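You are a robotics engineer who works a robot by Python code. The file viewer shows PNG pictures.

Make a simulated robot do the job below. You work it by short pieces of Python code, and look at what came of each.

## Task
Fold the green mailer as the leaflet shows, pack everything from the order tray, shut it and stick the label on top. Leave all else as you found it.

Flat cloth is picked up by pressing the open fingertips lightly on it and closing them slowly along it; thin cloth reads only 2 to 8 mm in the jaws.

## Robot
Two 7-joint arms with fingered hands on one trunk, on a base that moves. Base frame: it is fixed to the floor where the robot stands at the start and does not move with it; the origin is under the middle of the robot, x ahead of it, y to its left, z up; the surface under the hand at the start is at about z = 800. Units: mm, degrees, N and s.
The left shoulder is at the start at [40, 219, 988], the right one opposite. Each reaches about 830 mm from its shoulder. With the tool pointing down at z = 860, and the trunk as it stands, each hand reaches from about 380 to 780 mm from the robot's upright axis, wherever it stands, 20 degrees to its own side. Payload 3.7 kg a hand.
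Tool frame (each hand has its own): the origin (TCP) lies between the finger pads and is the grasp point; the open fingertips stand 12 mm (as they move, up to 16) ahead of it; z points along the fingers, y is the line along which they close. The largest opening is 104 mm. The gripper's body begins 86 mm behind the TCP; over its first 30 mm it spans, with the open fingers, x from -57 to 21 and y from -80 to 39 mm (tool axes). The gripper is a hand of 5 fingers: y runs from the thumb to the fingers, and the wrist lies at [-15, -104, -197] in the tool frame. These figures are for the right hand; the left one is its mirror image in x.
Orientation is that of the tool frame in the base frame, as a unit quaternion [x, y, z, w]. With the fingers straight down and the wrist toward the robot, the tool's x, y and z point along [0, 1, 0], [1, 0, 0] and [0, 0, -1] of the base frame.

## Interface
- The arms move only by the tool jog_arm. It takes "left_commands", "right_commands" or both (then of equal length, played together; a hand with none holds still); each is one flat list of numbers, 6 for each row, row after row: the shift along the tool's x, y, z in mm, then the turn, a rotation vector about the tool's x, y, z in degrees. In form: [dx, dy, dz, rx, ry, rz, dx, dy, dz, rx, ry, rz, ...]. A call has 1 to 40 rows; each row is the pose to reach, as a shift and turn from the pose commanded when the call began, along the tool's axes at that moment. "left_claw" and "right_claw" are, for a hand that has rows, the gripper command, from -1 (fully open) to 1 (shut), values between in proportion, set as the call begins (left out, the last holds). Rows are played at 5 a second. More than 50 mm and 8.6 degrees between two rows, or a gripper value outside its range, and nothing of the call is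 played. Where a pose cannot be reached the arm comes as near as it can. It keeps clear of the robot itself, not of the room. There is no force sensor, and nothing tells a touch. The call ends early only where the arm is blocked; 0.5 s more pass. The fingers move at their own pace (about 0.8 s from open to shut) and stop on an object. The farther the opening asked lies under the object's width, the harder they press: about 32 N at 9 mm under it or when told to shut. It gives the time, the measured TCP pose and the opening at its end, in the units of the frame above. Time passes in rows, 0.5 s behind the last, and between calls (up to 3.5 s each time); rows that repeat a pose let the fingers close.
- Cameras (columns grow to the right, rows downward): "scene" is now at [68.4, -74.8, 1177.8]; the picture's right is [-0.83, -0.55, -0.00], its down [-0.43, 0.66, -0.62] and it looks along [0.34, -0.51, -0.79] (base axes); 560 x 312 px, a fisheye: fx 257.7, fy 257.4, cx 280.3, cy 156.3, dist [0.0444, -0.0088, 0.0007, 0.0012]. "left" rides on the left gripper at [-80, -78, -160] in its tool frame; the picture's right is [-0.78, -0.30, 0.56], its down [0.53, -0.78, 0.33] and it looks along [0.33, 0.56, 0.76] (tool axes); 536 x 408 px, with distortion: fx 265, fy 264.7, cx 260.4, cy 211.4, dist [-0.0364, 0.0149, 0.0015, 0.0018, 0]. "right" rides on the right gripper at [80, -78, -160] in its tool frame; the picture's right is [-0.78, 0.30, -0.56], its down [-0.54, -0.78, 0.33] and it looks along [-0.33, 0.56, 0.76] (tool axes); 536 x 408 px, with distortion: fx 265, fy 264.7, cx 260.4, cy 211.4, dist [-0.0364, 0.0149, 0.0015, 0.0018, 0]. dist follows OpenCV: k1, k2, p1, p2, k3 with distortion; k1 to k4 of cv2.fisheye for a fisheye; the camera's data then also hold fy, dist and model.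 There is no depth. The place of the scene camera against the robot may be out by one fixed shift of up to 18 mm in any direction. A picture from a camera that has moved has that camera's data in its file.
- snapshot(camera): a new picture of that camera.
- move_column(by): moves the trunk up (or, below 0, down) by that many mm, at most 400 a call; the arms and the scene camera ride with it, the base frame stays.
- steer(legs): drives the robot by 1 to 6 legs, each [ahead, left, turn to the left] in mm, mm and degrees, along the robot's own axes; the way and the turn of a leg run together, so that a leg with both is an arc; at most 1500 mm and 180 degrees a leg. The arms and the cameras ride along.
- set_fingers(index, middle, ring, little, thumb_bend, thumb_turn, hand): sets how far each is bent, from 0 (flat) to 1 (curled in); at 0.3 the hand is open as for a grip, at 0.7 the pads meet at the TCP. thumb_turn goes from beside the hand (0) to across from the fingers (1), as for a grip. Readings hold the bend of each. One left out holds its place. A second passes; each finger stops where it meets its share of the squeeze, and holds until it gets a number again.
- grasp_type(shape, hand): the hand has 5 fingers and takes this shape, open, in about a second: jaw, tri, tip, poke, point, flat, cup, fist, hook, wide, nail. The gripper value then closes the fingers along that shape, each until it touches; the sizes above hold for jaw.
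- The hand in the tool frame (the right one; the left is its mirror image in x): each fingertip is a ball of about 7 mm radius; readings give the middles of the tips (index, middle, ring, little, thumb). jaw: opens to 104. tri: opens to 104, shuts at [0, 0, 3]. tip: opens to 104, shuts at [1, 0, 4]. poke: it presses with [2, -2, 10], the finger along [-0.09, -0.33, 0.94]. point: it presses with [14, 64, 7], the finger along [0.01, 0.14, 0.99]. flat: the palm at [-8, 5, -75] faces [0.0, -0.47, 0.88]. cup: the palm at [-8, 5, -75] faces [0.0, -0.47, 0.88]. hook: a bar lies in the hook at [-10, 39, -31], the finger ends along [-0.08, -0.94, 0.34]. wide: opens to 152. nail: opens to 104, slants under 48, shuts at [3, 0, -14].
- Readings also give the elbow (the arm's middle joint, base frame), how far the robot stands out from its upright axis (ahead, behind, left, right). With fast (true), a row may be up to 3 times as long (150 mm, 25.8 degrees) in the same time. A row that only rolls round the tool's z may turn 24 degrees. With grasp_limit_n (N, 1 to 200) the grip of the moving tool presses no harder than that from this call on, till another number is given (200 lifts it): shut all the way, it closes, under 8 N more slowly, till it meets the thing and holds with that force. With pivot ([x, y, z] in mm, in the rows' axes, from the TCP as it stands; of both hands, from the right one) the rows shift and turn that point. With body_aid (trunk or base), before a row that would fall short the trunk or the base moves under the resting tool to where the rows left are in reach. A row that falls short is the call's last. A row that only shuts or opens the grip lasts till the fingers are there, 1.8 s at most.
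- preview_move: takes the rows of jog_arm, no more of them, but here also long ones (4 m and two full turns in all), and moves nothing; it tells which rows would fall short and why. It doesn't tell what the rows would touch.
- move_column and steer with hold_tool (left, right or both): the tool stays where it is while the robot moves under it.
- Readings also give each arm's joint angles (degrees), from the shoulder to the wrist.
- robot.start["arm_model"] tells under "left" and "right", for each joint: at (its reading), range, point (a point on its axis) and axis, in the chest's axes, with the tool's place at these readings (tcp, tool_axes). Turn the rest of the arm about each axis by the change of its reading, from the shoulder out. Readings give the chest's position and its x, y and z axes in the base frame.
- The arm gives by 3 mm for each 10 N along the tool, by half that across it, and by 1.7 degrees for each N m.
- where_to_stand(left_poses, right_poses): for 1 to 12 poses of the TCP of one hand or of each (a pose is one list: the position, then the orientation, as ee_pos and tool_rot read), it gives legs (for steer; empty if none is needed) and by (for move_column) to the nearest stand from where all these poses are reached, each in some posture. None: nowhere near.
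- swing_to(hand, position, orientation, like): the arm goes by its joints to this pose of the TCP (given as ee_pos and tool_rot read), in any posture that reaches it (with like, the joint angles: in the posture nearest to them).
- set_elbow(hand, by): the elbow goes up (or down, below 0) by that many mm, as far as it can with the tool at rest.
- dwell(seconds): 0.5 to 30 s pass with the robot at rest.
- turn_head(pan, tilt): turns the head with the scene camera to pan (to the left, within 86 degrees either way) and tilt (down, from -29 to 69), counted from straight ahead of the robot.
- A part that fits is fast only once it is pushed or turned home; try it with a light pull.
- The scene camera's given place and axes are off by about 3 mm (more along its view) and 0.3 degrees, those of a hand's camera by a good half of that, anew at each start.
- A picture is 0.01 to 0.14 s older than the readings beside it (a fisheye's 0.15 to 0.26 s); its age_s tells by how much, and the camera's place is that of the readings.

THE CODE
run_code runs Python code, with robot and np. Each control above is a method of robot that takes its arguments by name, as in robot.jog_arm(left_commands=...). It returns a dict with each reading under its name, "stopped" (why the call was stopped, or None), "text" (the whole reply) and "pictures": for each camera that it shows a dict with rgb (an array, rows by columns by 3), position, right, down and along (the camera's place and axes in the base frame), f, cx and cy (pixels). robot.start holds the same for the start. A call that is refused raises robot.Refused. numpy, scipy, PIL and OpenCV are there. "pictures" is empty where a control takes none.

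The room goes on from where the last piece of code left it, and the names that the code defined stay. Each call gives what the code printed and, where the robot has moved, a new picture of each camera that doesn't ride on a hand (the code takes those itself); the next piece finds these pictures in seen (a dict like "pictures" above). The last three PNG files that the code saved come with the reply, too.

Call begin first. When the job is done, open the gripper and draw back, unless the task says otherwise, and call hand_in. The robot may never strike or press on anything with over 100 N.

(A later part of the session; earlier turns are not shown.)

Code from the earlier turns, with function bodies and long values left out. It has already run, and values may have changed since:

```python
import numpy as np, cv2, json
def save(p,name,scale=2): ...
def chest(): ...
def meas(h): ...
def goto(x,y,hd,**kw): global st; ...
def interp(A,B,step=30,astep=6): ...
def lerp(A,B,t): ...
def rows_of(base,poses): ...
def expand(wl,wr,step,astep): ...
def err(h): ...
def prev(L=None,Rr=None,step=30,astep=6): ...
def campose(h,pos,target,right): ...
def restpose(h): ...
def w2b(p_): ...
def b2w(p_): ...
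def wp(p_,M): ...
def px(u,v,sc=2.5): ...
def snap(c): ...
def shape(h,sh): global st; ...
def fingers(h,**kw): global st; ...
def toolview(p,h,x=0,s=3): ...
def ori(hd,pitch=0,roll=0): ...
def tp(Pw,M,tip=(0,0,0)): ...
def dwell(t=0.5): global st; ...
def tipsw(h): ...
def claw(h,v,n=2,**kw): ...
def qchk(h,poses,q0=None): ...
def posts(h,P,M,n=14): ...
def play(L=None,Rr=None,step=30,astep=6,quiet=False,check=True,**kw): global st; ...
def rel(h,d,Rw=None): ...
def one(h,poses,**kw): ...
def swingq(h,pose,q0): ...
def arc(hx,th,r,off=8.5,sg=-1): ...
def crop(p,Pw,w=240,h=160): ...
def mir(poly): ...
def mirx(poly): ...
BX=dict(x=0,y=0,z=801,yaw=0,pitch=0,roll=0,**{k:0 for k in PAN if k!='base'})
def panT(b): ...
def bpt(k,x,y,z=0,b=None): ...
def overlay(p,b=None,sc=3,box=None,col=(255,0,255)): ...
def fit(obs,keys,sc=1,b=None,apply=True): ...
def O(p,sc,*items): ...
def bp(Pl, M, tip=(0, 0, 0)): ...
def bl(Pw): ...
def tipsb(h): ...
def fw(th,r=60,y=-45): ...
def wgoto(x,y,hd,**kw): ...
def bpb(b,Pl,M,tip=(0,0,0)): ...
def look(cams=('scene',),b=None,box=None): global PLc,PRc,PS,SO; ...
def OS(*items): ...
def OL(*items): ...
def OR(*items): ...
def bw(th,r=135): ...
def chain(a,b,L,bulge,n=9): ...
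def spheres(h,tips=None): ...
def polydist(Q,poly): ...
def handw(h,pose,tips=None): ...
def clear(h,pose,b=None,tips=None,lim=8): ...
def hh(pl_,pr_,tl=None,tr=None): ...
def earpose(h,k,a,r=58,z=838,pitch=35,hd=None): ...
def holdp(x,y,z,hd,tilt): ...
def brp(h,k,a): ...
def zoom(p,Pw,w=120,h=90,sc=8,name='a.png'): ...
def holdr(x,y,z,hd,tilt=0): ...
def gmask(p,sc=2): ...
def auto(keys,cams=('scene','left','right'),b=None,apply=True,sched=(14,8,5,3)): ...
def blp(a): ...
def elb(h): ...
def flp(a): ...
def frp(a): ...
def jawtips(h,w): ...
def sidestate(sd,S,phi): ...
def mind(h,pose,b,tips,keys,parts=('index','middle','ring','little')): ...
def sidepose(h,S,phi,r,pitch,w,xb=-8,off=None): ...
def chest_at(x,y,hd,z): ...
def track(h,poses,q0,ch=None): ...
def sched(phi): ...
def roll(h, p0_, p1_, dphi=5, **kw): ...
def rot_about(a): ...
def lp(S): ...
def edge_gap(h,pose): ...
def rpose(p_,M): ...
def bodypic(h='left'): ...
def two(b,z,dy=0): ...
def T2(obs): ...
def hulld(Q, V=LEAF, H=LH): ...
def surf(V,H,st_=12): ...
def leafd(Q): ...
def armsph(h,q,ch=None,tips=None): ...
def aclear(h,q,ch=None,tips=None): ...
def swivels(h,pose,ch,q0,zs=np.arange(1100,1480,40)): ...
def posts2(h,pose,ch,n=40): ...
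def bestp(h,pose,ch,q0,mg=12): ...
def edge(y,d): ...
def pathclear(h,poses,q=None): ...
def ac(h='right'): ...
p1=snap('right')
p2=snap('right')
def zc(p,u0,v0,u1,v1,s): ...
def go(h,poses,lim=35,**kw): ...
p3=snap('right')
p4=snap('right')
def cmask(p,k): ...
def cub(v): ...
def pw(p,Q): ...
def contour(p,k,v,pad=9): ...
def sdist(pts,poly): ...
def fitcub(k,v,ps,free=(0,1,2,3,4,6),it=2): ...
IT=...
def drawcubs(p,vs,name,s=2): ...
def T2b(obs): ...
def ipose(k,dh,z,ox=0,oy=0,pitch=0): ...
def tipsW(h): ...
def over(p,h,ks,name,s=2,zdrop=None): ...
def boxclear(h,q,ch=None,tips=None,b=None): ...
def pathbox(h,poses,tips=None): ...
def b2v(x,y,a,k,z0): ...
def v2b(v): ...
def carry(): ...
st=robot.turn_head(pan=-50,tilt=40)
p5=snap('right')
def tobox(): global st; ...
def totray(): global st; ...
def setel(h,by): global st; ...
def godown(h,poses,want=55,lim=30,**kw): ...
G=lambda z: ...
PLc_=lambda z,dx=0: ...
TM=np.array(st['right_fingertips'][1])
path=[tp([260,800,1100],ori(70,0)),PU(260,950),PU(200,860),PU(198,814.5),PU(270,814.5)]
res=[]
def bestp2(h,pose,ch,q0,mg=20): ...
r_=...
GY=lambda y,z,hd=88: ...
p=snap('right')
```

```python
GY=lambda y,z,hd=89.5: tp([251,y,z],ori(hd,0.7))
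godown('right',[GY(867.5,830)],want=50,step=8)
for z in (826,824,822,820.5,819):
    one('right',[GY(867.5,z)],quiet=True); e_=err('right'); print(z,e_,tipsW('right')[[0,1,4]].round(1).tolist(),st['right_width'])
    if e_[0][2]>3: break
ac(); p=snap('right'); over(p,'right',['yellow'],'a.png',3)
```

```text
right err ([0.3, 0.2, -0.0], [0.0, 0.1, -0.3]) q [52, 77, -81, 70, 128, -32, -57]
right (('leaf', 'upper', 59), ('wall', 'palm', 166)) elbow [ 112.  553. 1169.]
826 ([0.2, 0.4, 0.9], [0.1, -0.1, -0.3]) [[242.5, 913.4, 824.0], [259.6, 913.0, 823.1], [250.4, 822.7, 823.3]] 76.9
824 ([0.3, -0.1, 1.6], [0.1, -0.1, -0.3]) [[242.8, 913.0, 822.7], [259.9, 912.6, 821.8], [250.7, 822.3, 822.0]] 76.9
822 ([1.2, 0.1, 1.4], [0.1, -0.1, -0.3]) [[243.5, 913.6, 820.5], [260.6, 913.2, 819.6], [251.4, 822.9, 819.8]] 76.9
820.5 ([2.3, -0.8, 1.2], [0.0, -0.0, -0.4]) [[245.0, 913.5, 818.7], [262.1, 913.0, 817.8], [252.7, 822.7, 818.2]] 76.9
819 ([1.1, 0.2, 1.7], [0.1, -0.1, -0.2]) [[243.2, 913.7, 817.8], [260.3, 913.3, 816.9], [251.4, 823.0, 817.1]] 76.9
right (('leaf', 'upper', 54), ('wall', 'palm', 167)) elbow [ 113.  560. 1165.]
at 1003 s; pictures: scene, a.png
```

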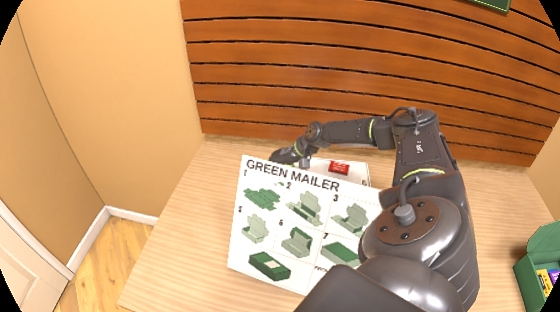

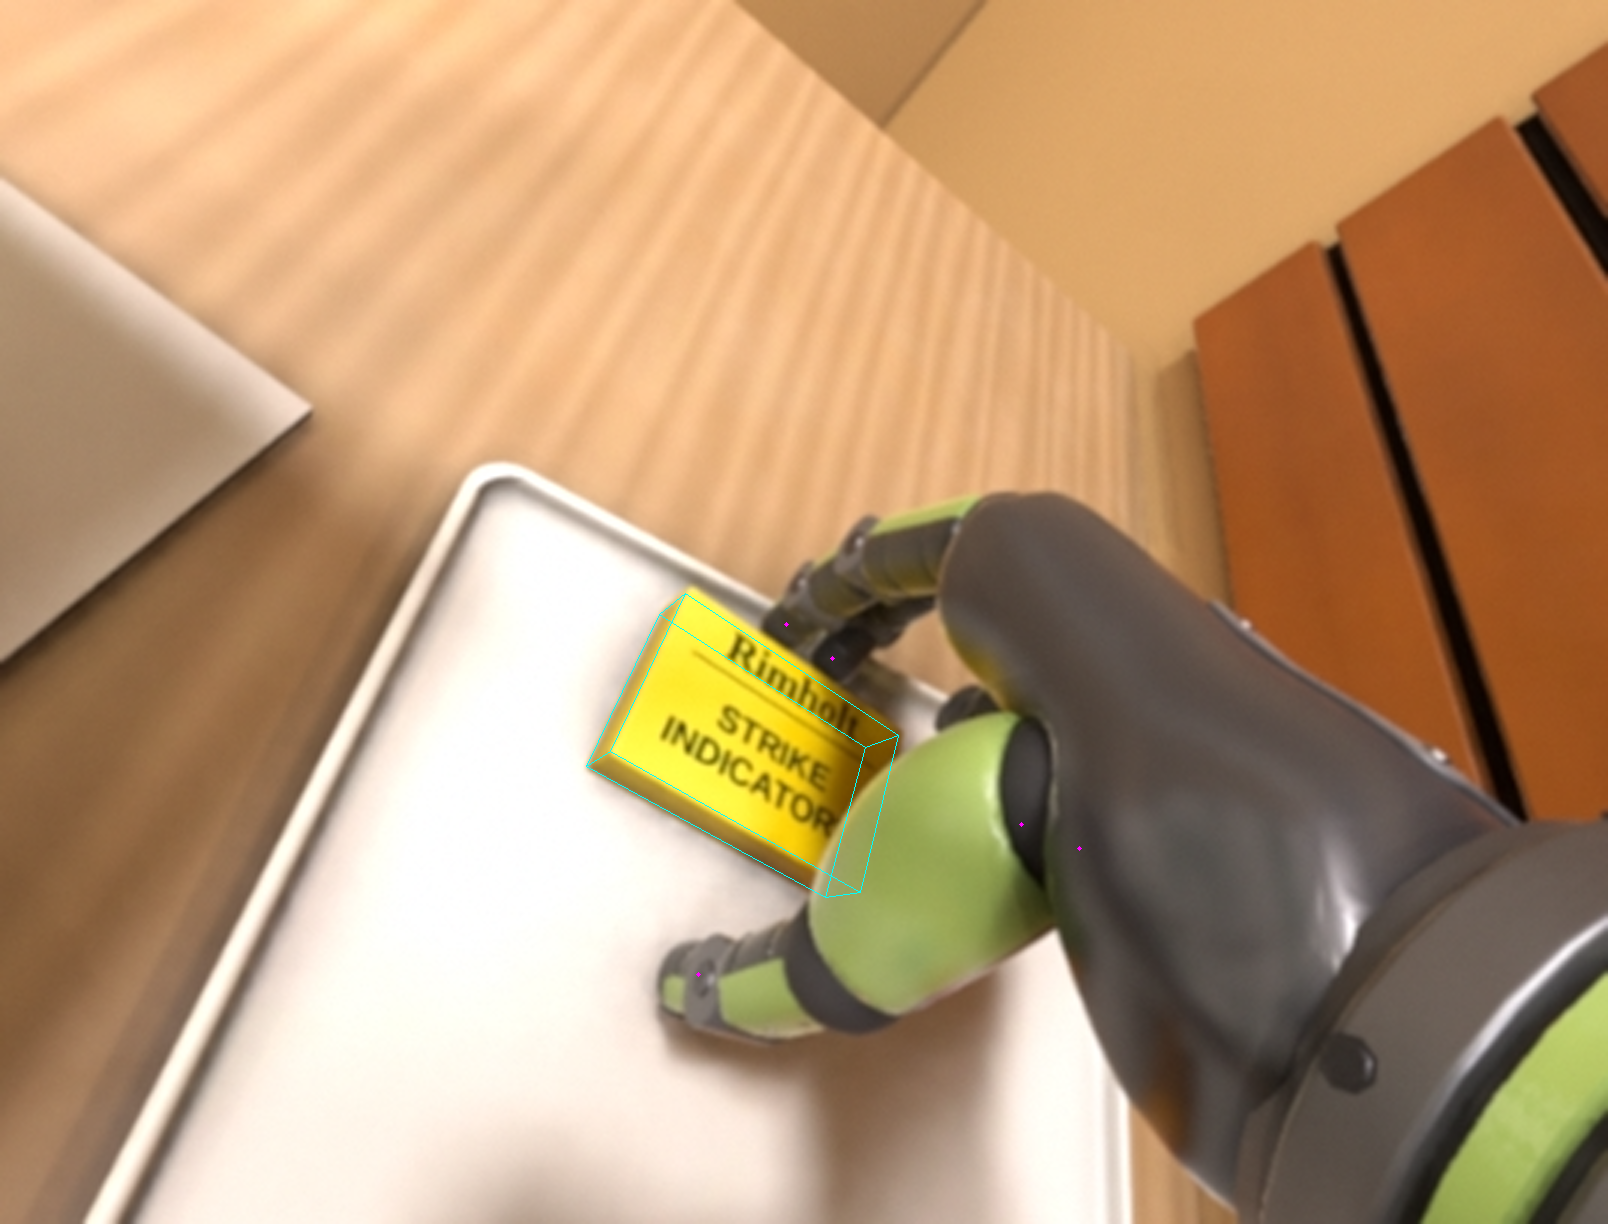

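```python
one('right',[GY(860,818),GY(843,816.5)],step=4); one('right',[GY(857,816.5)],step=6); ac()
p=snap('right'); v=IT['yellow'].copy(); v[1]-=22; v[6]=820.5; v,e=fitcub('yellow',v,[p],free=(0,1,2)); print(v,e); IT['yellow']=v; over(p,'right',['yellow'],'a.png',2); print(tipsW('right').round(1))
```

```text
right err ([0.7, 0.8, 1.2], [0.1, -0.1, -0.2]) q [46, 78, -79, 71, 133, -31, -64]
right err ([1.8, 0.3, -0.5], [0.1, -0.1, -0.2]) q [48, 76, -79, 69, 131, -31, -61]
right (('leaf', 'upper', 55), ('wall', 'palm', 168)) elbow [ 108.  551. 1166.]
[252.69923993 859.02825745   3.02236585  73.21598792  46.40141935
 804.         820.5       ] 1.6897857402344947
[[243.8 903.6 813.1]
 [260.9 903.2 812.2]
 [277.4 849.5 872.7]
 [288.3 848.6 877.7]
 [252.  812.9 812.4]]
at 1009 s; pictures: scene, a.png
```

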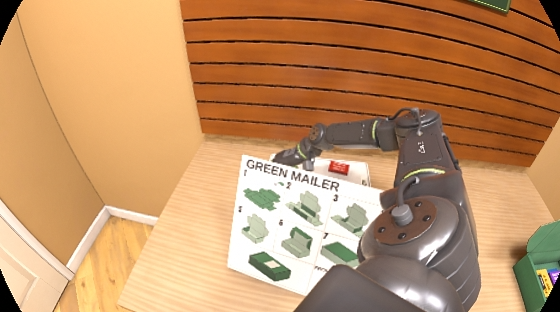

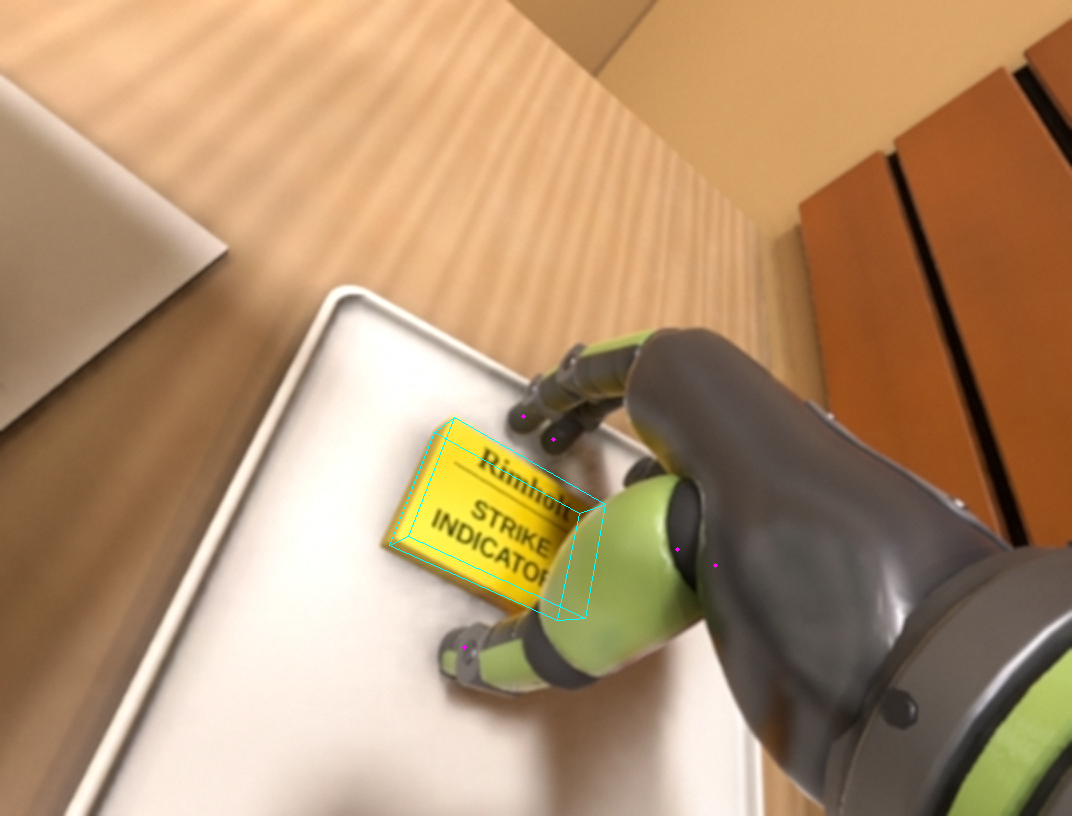

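```python
claw('right',0.55,6,grasp_limit_n=12); print(st['right_width'],st['right_fingertips'],err('right'))
go('right',[GY(857,845)],step=8); go('right',[GY(857,930)],step=15); print(st['right_width'])
p=snap('right'); over(p,'right',[],'c.png',2)
assert 42<st['right_width']<52
go('right',[GY(800,1080)]); tobox()
PLc_=lambda z,dx=0: bp([4+dx,-50,z],ori(0,0.7))
path=[bp([-30,-50,1100],ori(10,0)),PLc_(980,-5),PLc_(900),PLc_(868)]
r_=pathbox('right',path+[PLc_(840)]); print(min(r_),r_[-1])
one('right',path); print(st['right_width'],clear('right',meas('right'),lim=20)); look(['scene','right'],BX)
```

```text
42.9 [[9.3, 28.4, 4.1], [-9.2, 28.1, 4.2], [-23.4, -6.5, -63.2], [-35.9, -6.5, -69.0], [0.4, -30.7, 2.9]] ([-0.3, -0.2, -1.1], [-0.1, 0.1, -0.3])
right err ([0.3, -0.1, 1.2], [0.0, 0.1, -0.3]) q [51, 80, -78, 73, 127, -33, -56]
right (('leaf', 'cam', 65), ('wall', 'palm', 168)) elbow [ 111.  538. 1180.]
right err ([0.4, -0.8, 0.3], [0.1, -0.1, -0.4]) q [58, 86, -74, 81, 116, -43, -44]
right (('leaf', 'cam', 82), ('wall', 'palm', 168)) elbow [ 107.  513. 1208.]
42.0
Traceback (most recent call last):
  File "code152", line 4, in <module>
    assert 42<st['right_width']<52
           ^^^^^^^^^^^^^^^^^^^^^^^
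AssertionError
at 1016 s; pictures: scene, c.png
```

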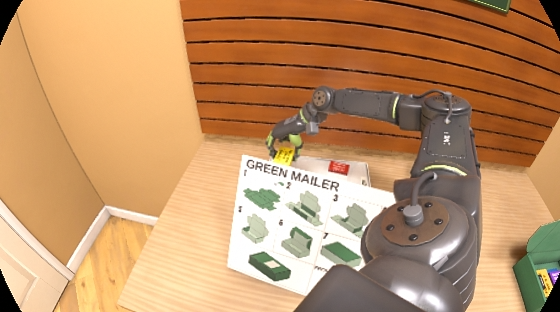

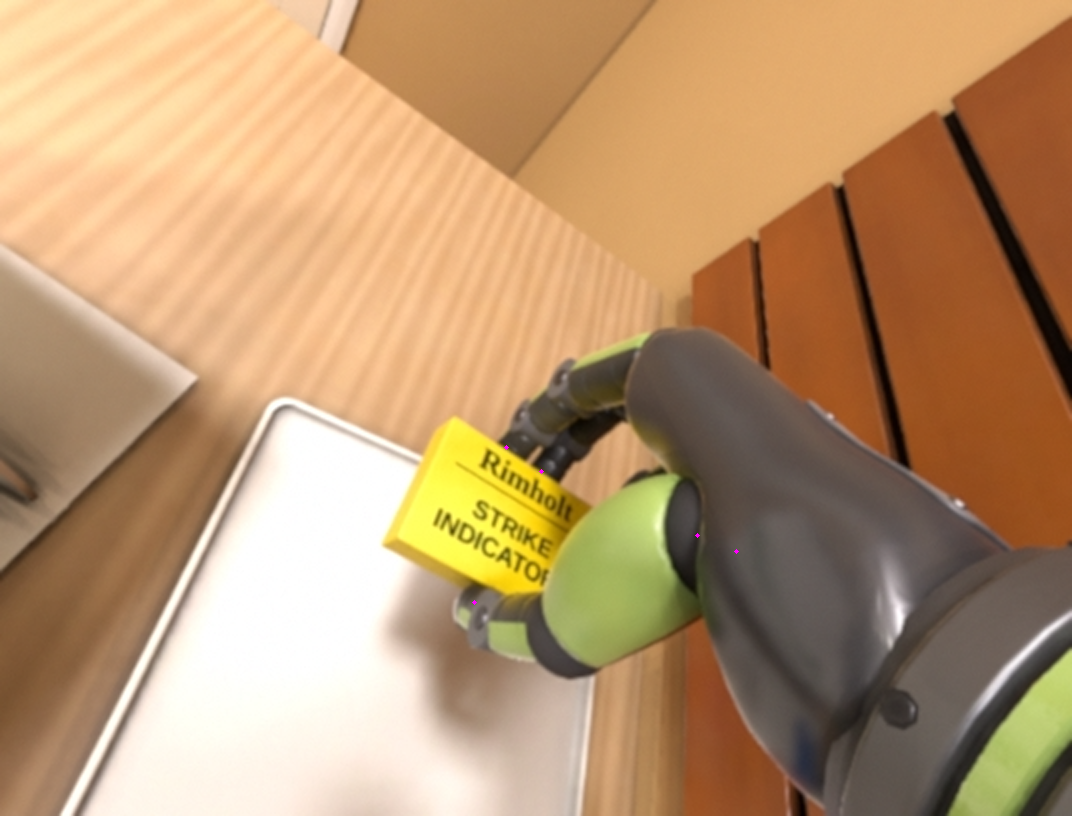

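```python
go('right',[GY(800,1080)]); tobox()
PLc_=lambda z,dx=0: bp([4+dx,-50,z],ori(0,0.7))
path=[bp([-30,-50,1100],ori(10,0)),PLc_(980,-5),PLc_(900),PLc_(868)]
r_=pathbox('right',path+[PLc_(840)]); print(min(r_),r_[-1])
one('right',path); print(st['right_width'],clear('right',meas('right'),lim=20)); look(['scene','right'],BX)
```

```text
right err ([0.5, -1.0, -0.1], [0.1, -0.1, -0.4]) q [69, 98, -62, 87, 114, -65, -37]
right (('leaf', 'upper', 120), ('wall', 'palm', 174)) elbow [  87.  463. 1245.]
right err ([1.2, 0.6, -0.4], [0.2, 0.1, -0.2]) q [72, 110, -43, 111, 121, -80, -20]
right (('leaf', 'indexT', 132), ('wall', 'fore', 309)) elbow [  44.  407. 1270.]
base [-79.3, -9.4, -21.3] None
W [-468.   96.    0.] 9.9
width 41.9
(((21, 'B', 'middle'), 104), 0.0, [36, 66, -63, 112, 28, -54, 62]) (((21, 'B', 'middle'), 104), 0.0, [36, 66, -63, 112, 28, -54, 62])
right err ([0.4, -1.4, -0.6], [-0.3, 0.0, 0.2]) q [34, 67, -57, 116, 32, -58, 59]
41.9
at 1036 s; pictures: scene, a.png, b.png
```

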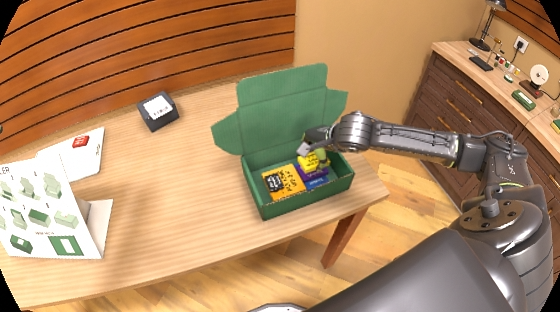

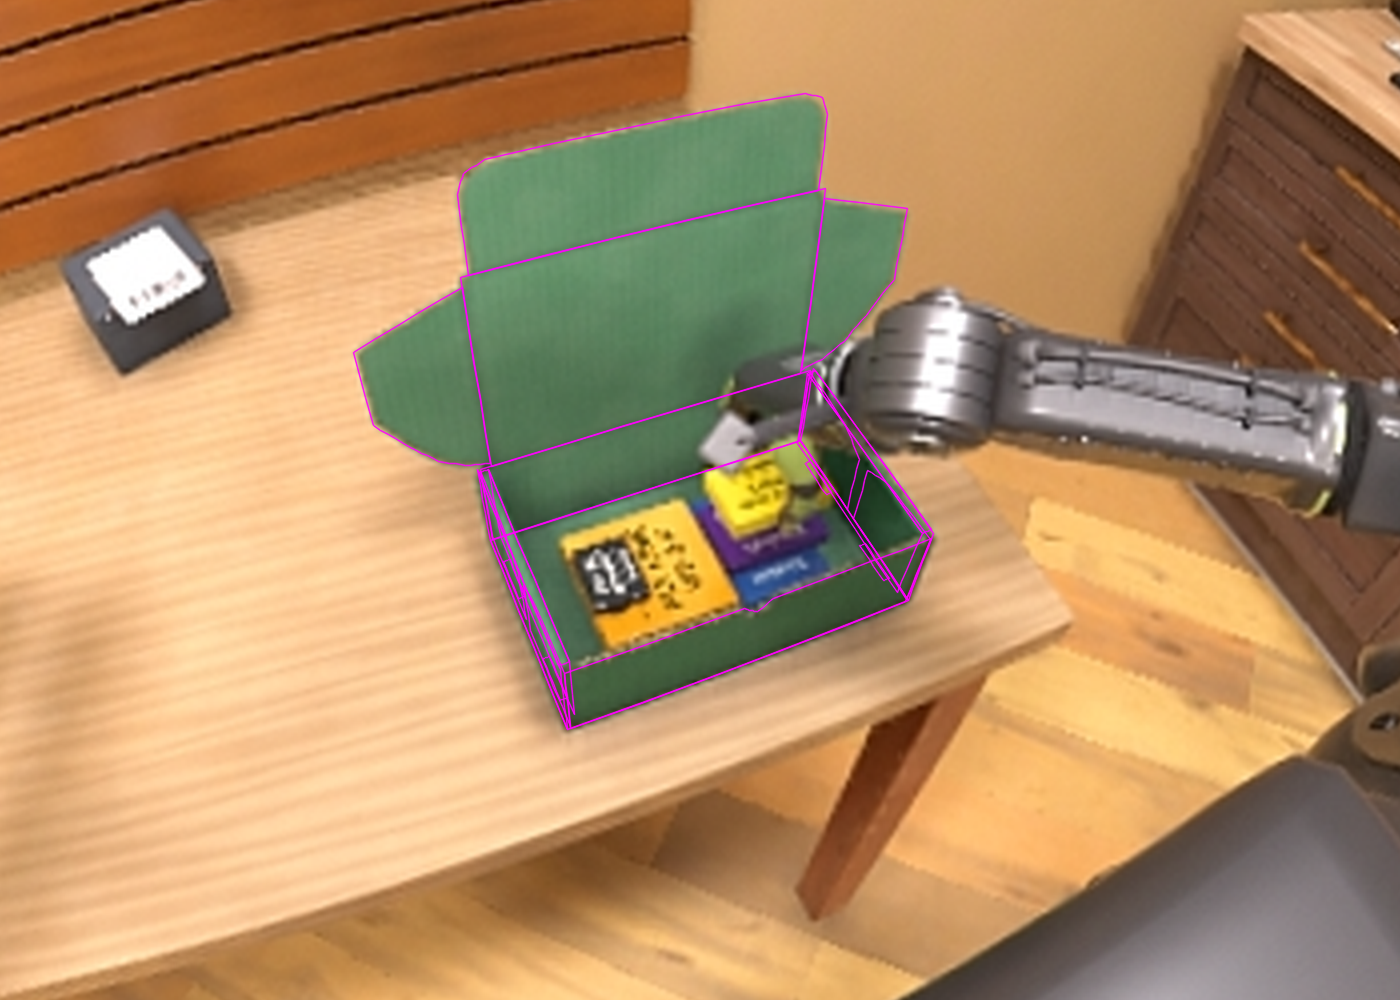

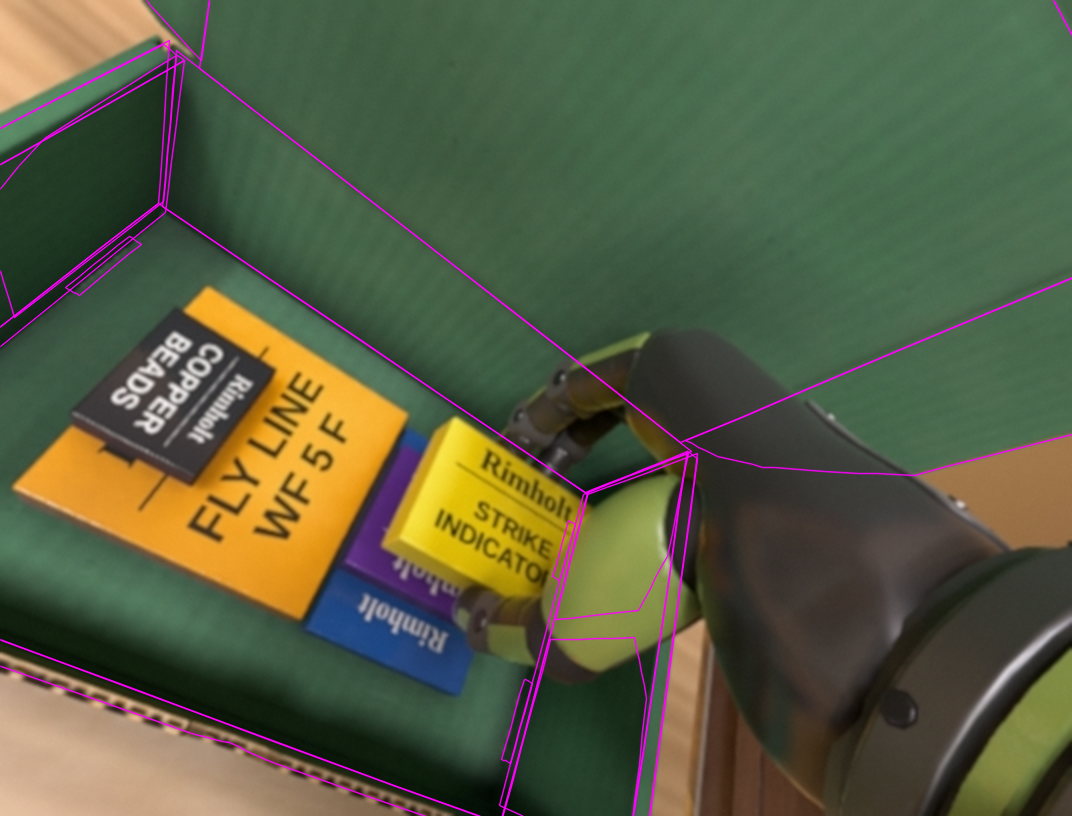

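```python
one('right',[PLc_(843)],step=8); one('right',[PLc_(840)],step=8); print(tipsW('right')[[0,1,4]].round(1).tolist())
claw('right',1-60/52,4); print(st['right_width'])
one('right',[PLc_(870)],step=8)
one('right',[PLc_(950,-3),bp([-40,-30,1030],ori(10,-10))]); save(snap('right'),'b.png',2)
HT=(-400,580,65); totray()
claw('right',1-52/52,3); print(st['right_width'],st['right_fingertips'])
IT['red'],e=fitcub('red',IT['red'],[p1,p2,p4]); print(IT['red'].round(1),e)
G=lambda z: ipose('red',0,z,ox=4,pitch=0.7)
go('right',[tp([290,660,1120],ori(45,0)),tp([340,670,1030],ori(20,0))])
godown('right',[G(970),G(920),G(880),G(840)],step=20); dwell(0.5)
p=snap('right'); over(p,'right',['red'],'a.png',3,812); print(tipsW('right').round(1))
```

```text
right err ([-0.5, -2.5, 1.3], [-0.3, 0.0, 0.2]) q [34, 66, -60, 114, 29, -55, 61]
right err ([0.2, -2.3, -0.2], [-0.3, 0.0, 0.2]) q [34, 66, -60, 113, 28, -55, 61]
[[54.7, -112.3, 836.6], [56.8, -129.4, 836.2], [-2.8, -128.5, 836.4]]
60.3
right err ([0.1, -2.6, -0.5], [-0.3, 0.0, 0.2]) q [36, 68, -58, 116, 32, -58, 59]
right err ([-1.2, -1.0, -0.3], [-0.4, 0.2, 0.1]) q [56, 70, -47, 126, 69, -85, 42]
right err ([0.3, -0.3, -0.1], [-0.2, -0.0, -0.0]) q [69, 110, -42, 111, 122, -79, -21]
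base [228.1, 374.4, 33.7] None
W [-405.  584.    0.] 65.0
right (('leaf', 'indexT', 136), ('wall', 'fore', 310)) elbow [  49.  320. 1276.]
50.9 [[8.6, 33.1, 3.9], [-8.6, 33.1, 4.5], [-25.4, -6.7, -54.2], [-35.6, -8.3, -61.7], [-0.4, -34.6, 2.6]]
[378.2 686.4  -3.6  41.3  67.  804.  817.3] 0.26832598259673845
right err ([-2.5, 0.0, -0.7], [-0.2, 0.3, 0.1]) q [47, 100, -54, 94, 68, -58, 51]
right (('leaf', 'upper', 142), ('wall', 'middle', 102)) elbow [  86.  373. 1262.]
right err ([-0.7, -0.1, -1.2], [-0.3, -0.1, -0.1]) q [46, 85, -52, 83, 51, -70, 75]
right (('leaf', 'upper', 92), ('wall', 'middle', 67)) elbow [ 113.  429. 1204.]
right err ([-2.0, 0.1, 0.5], [-0.4, 0.0, 0.0]) q [41, 83, -55, 80, 48, -64, 79]
right (('leaf', 'upper', 80), ('wall', 'middle', 68)) elbow [ 111.  433. 1191.]
right err ([-0.6, -0.2, -0.8], [-0.2, 0.0, 0.0]) q [38, 80, -56, 77, 46, -59, 82]
right (('leaf', 'upper', 68), ('wall', 'middle', 67)) elbow [ 112.  446. 1171.]
elbow None [51, 81, -72, 77, 48, -57, 84] ([-0.3, 0.3, -0.7], [-0.3, -0.1, 0.1])
right (('leaf', 'upper', 77), ('wall', 'middle', 66)) elbow [ 114.  449. 1185.]
right err ([-0.3, -1.2, -0.1], [-0.3, 0.1, 0.1]) q [47, 77, -73, 72, 46, -53, 86]
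right (('leaf', 'upper', 62), ('wall', 'middle', 66)) elbow [ 116.  463. 1169.]
[[411.8 688.1 836.4]
 [410.7 670.9 835.8]
 [369.1 657.  894. ]
 [366.7 647.  901.6]
 [343.6 683.3 836.7]]
at 1068 s; pictures: scene, b.png, a.png
```

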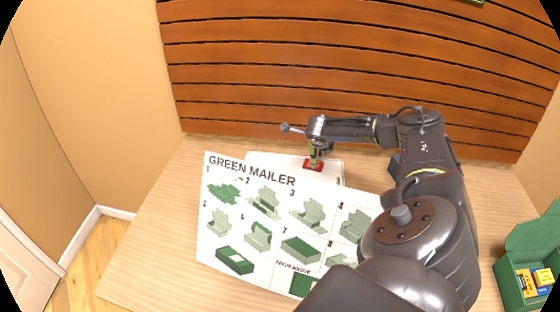

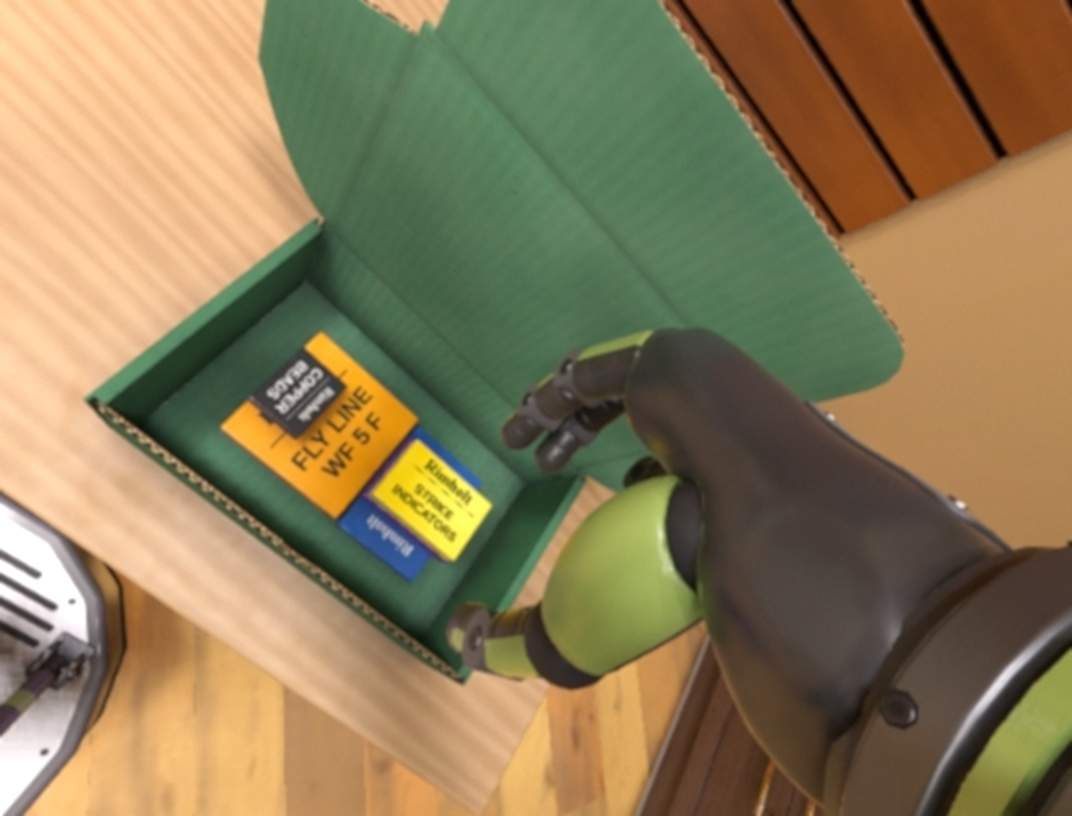

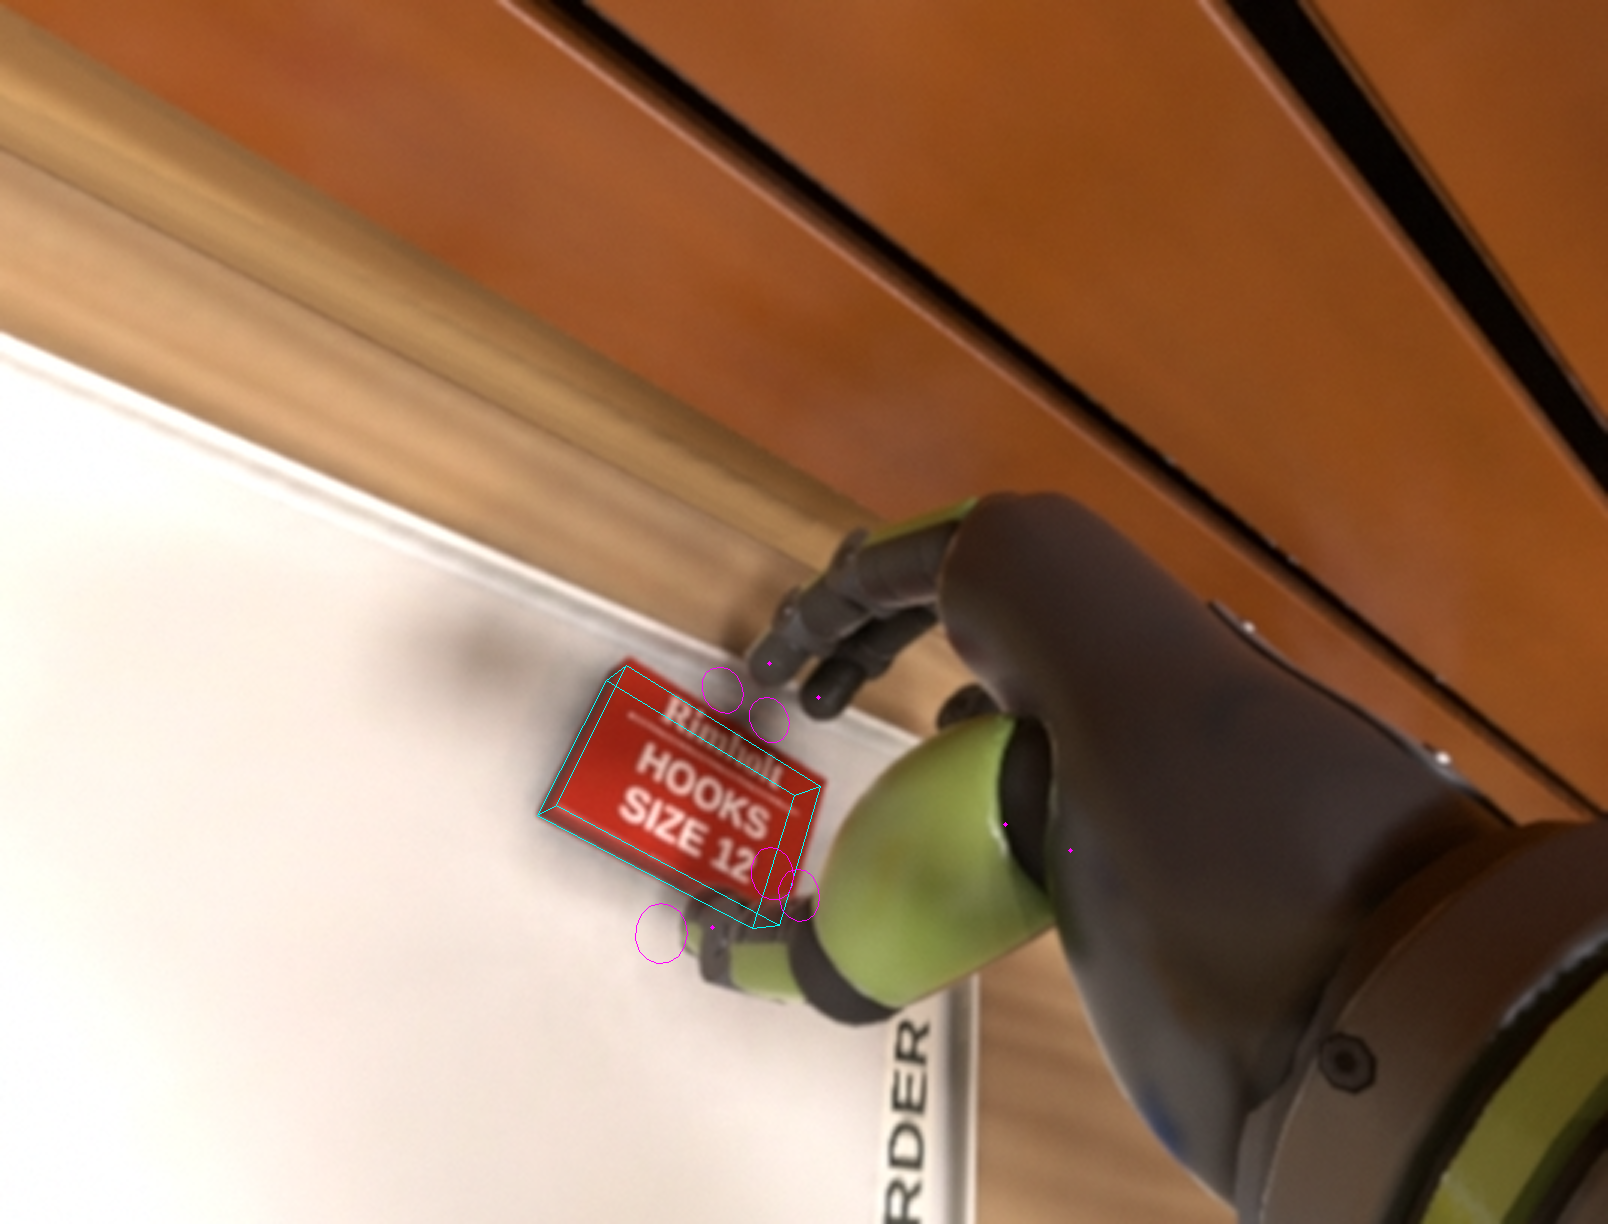

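```python
IT['red'][0]-=0.7
godown('right',[G(828)],want=50,step=8)
for z in (822,818,816):
    one('right',[G(z)],quiet=True); print(z,err('right'),tipsW('right')[[0,1,4]].round(1).tolist(),st['right_width'])
claw('right',0.65,5,grasp_limit_n=12); print(st['right_width'],st['right_fingertips'],err('right'))
go('right',[G(840)],step=8); print(st['right_width']); assert 34<st['right_width']<46
IT['red'][:3]=[295,680,0]
go('right',[G(840)],step=15); go('right',[G(819)],step=8); one('right',[G(816)])
claw('right',1-60/52,4); go('right',[G(850)],step=10)
claw('right',1-84/52,2)
G=lambda z: ipose('red',90,z,pitch=0.7)
go('right',[tp([295,680,900],ori(45,0)),G(880)]); godown('right',[G(842)],want=50,step=15); dwell(0.5)
p=snap('right'); v,e=fitcub('red',IT['red'],[p],free=(0,1,2)); print(v.round(1),e); over(p,'right',['red'],'a.png',2,812)
```

```text
right err ([-0.5, 1.5, -0.6], [-0.3, 0.2, 0.1]) q [46, 76, -73, 71, 45, -52, 88]
right (('leaf', 'upper', 57), ('wall', 'middle', 68)) elbow [ 119.  465. 1164.]
822 ([0.2, 0.5, -0.6], [-0.3, 0.1, 0.1]) [[410.8, 689.5, 817.9], [409.7, 672.3, 817.4], [342.7, 684.7, 818.3]] 50.9
818 ([-0.5, 1.2, 1.5], [-0.3, 0.1, 0.1]) [[409.8, 689.7, 816.0], [408.8, 672.6, 815.5], [341.7, 685.0, 816.4]] 50.9
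816 ([-1.4, 0.7, 1.8], [-0.3, 0.1, 0.1]) [[409.3, 688.8, 814.3], [408.3, 671.7, 813.8], [341.2, 684.1, 814.7]] 50.9
39.8 [[9.3, 27.4, 4.4], [-7.7, 27.1, 4.2], [-25.3, -6.2, -65.0], [-36.2, -6.4, -68.7], [-0.1, -27.8, 3.1]] ([-1.3, 0.7, 1.8], [-0.3, -0.1, 0.1])
right err ([-0.3, 2.0, 0.1], [-0.3, -0.1, 0.1]) q [46, 77, -72, 73, 45, -53, 87]
right (('leaf', 'upper', 62), ('wall', 'middle', 70)) elbow [ 118.  461. 1171.]
39.8
right err ([-1.2, 1.9, -0.8], [-0.1, -0.0, -0.2]) q [41, 85, -74, 95, 37, -58, 102]
right (('leaf', 'fore', 57), ('wall', 'middle', 152)) elbow [ 109.  428. 1195.]
right err ([-1.3, 0.5, -0.0], [-0.0, 0.1, -0.2]) q [40, 83, -74, 93, 36, -56, 104]
right (('leaf', 'fore', 52), ('wall', 'middle', 152)) elbow [ 113.  431. 1185.]
right err ([-1.6, 0.0, 1.0], [-0.0, 0.1, -0.2]) q [39, 82, -75, 92, 35, -56, 104]
right err ([-0.3, 0.2, 1.0], [-0.0, 0.1, -0.2]) q [41, 86, -72, 96, 38, -59, 101]
right (('leaf', 'fore', 60), ('wall', 'middle', 146)) elbow [ 110.  420. 1198.]
right err ([-0.6, 0.0, 1.3], [0.0, 0.1, 0.0]) q [48, 90, -78, 71, 142, -42, -74]
right (('leaf', 'upper', 103), ('wall', 'palm', 147)) elbow [ 101.  410. 1215.]
right err ([-0.4, -0.5, 1.1], [-0.1, -0.0, -0.1]) q [45, 86, -80, 66, 149, -39, -80]
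right (('leaf', 'upper', 88), ('wall', 'palm', 147)) elbow [ 112.  421. 1197.]
[293.9 680.2   0.6  41.3  67.  804.  817.3] 0.6574978790126966
at 1088 s; pictures: scene, a.png
```

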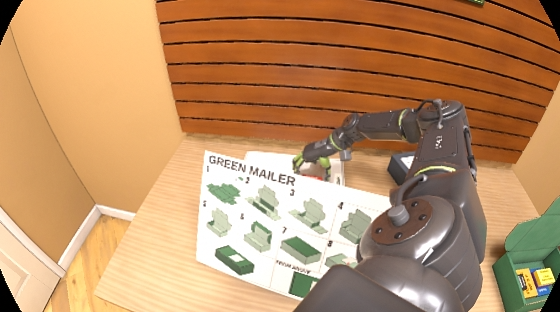

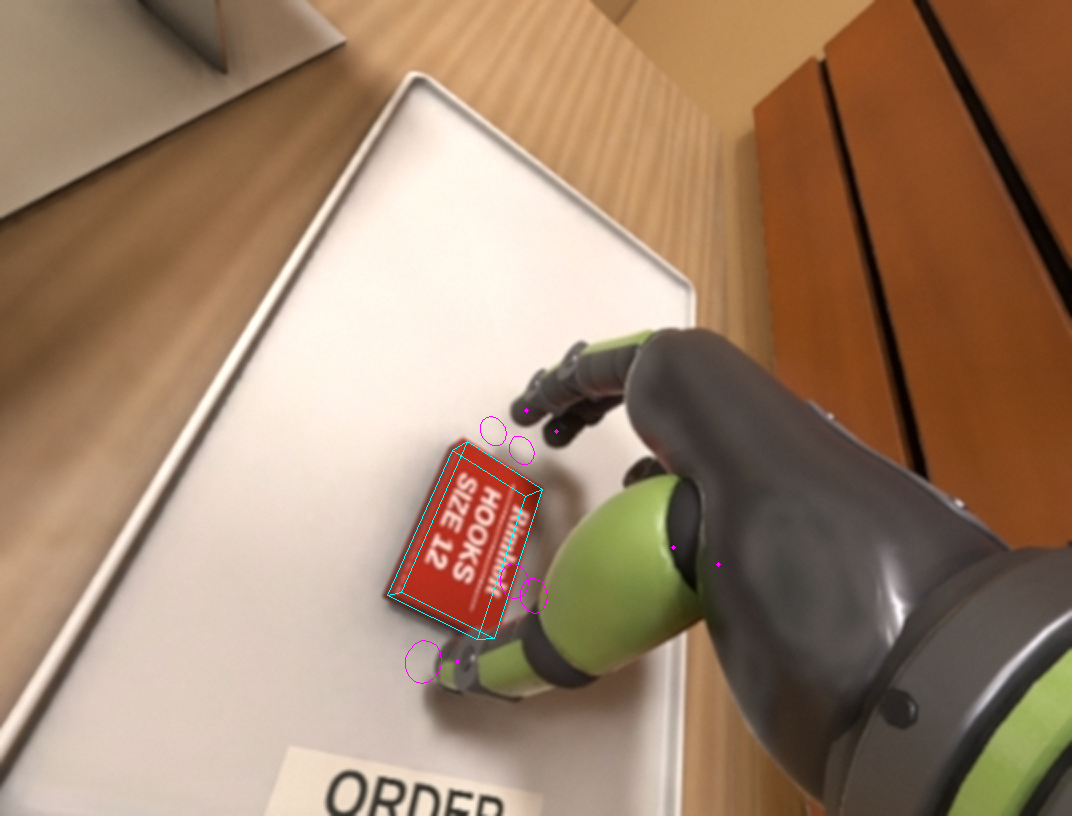

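```python
IT['red'][:3]=v[:3]
go('right',[G(824)],step=8); go('right',[G(816)],step=4); print(tipsW('right')[[0,1,4]].round(1).tolist())
claw('right',0.15,5,grasp_limit_n=12); print(st['right_width'],st['right_fingertips'],err('right'))
go('right',[G(845)],step=8); print(st['right_width']); assert 60<st['right_width']<71
go('right',[G(920),tp([290,600,1040],ori(60,-10))]); dwell(0.5); pE=snap('right'); save(pE,'c.png',2)
tobox()
PLc_=lambda z,dx=0: bp([3+dx,17,z],ori(0,0.7))
path=[bp([-30,0,1100],ori(10,0)),PLc_(980,-5),PLc_(900),PLc_(868)]
r_=pathbox('right',path+[PLc_(833)]); print(min(r_),r_[-1])
one('right',path); print(st['right_width'],clear('right',meas('right'),lim=20)); look(['scene','right'],BX)
```

```text
right err ([-1.5, 1.1, 1.1], [0.2, 0.3, -0.2]) q [43, 84, -80, 64, 151, -39, -84]
right (('leaf', 'upper', 79), ('wall', 'palm', 148)) elbow [ 111.  431. 1184.]
right err ([-2.2, -0.1, 0.9], [0.1, 0.2, -0.2]) q [42, 82, -80, 63, 153, -39, -85]
right (('leaf', 'upper', 75), ('wall', 'palm', 148)) elbow [ 113.  435. 1181.]
[[282.9, 728.1, 813.5], [299.4, 728.0, 813.3], [292.3, 629.3, 813.0]]
64.5 [[8.6, 38.1, 4.2], [-7.6, 38.7, 3.4], [-24.6, -7.1, -63.9], [-36.0, -6.9, -69.4], [-0.6, -41.2, 3.3]] ([-2.4, 0.0, 0.5], [0.1, 0.2, -0.2])
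right err ([-1.0, 0.1, 1.8], [-0.0, 0.2, -0.2]) q [44, 86, -79, 67, 148, -40, -80]
right (('leaf', 'upper', 89), ('wall', 'palm', 149)) elbow [ 110.  421. 1197.]
64.7
right err ([-1.4, 0.1, 1.4], [-0.1, 0.3, -0.2]) q [50, 112, -61, 91, 111, -55, -16]
right (('leaf', 'upper', 175), ('wall', 'palm', 152)) elbow [  56.  334. 1300.]
right err ([-1.1, -0.2, 0.5], [-0.1, 0.2, -0.0]) q [60, 115, -37, 111, 126, -75, -24]
right (('leaf', 'indexT', 137), ('wall', 'fore', 314)) elbow [  36.  314. 1296.]
base [-81.6, -9.6, -21.0] None
W [-470.   95.    0.] 10.2
width 64.1
(((17, 'B', 'middle'), 98), 0.0, [29, 53, -54, 114, 21, -67, 61]) (((17, 'B', 'middle'), 98), 0.0, [29, 53, -54, 114, 21, -67, 61])
right err ([-0.6, -1.3, 0.2], [0.0, 0.2, 0.1]) q [27, 52, -46, 118, 24, -73, 56]
64.1 lid/middle:18
at 1114 s; pictures: scene, c.png, a.png, b.png
```

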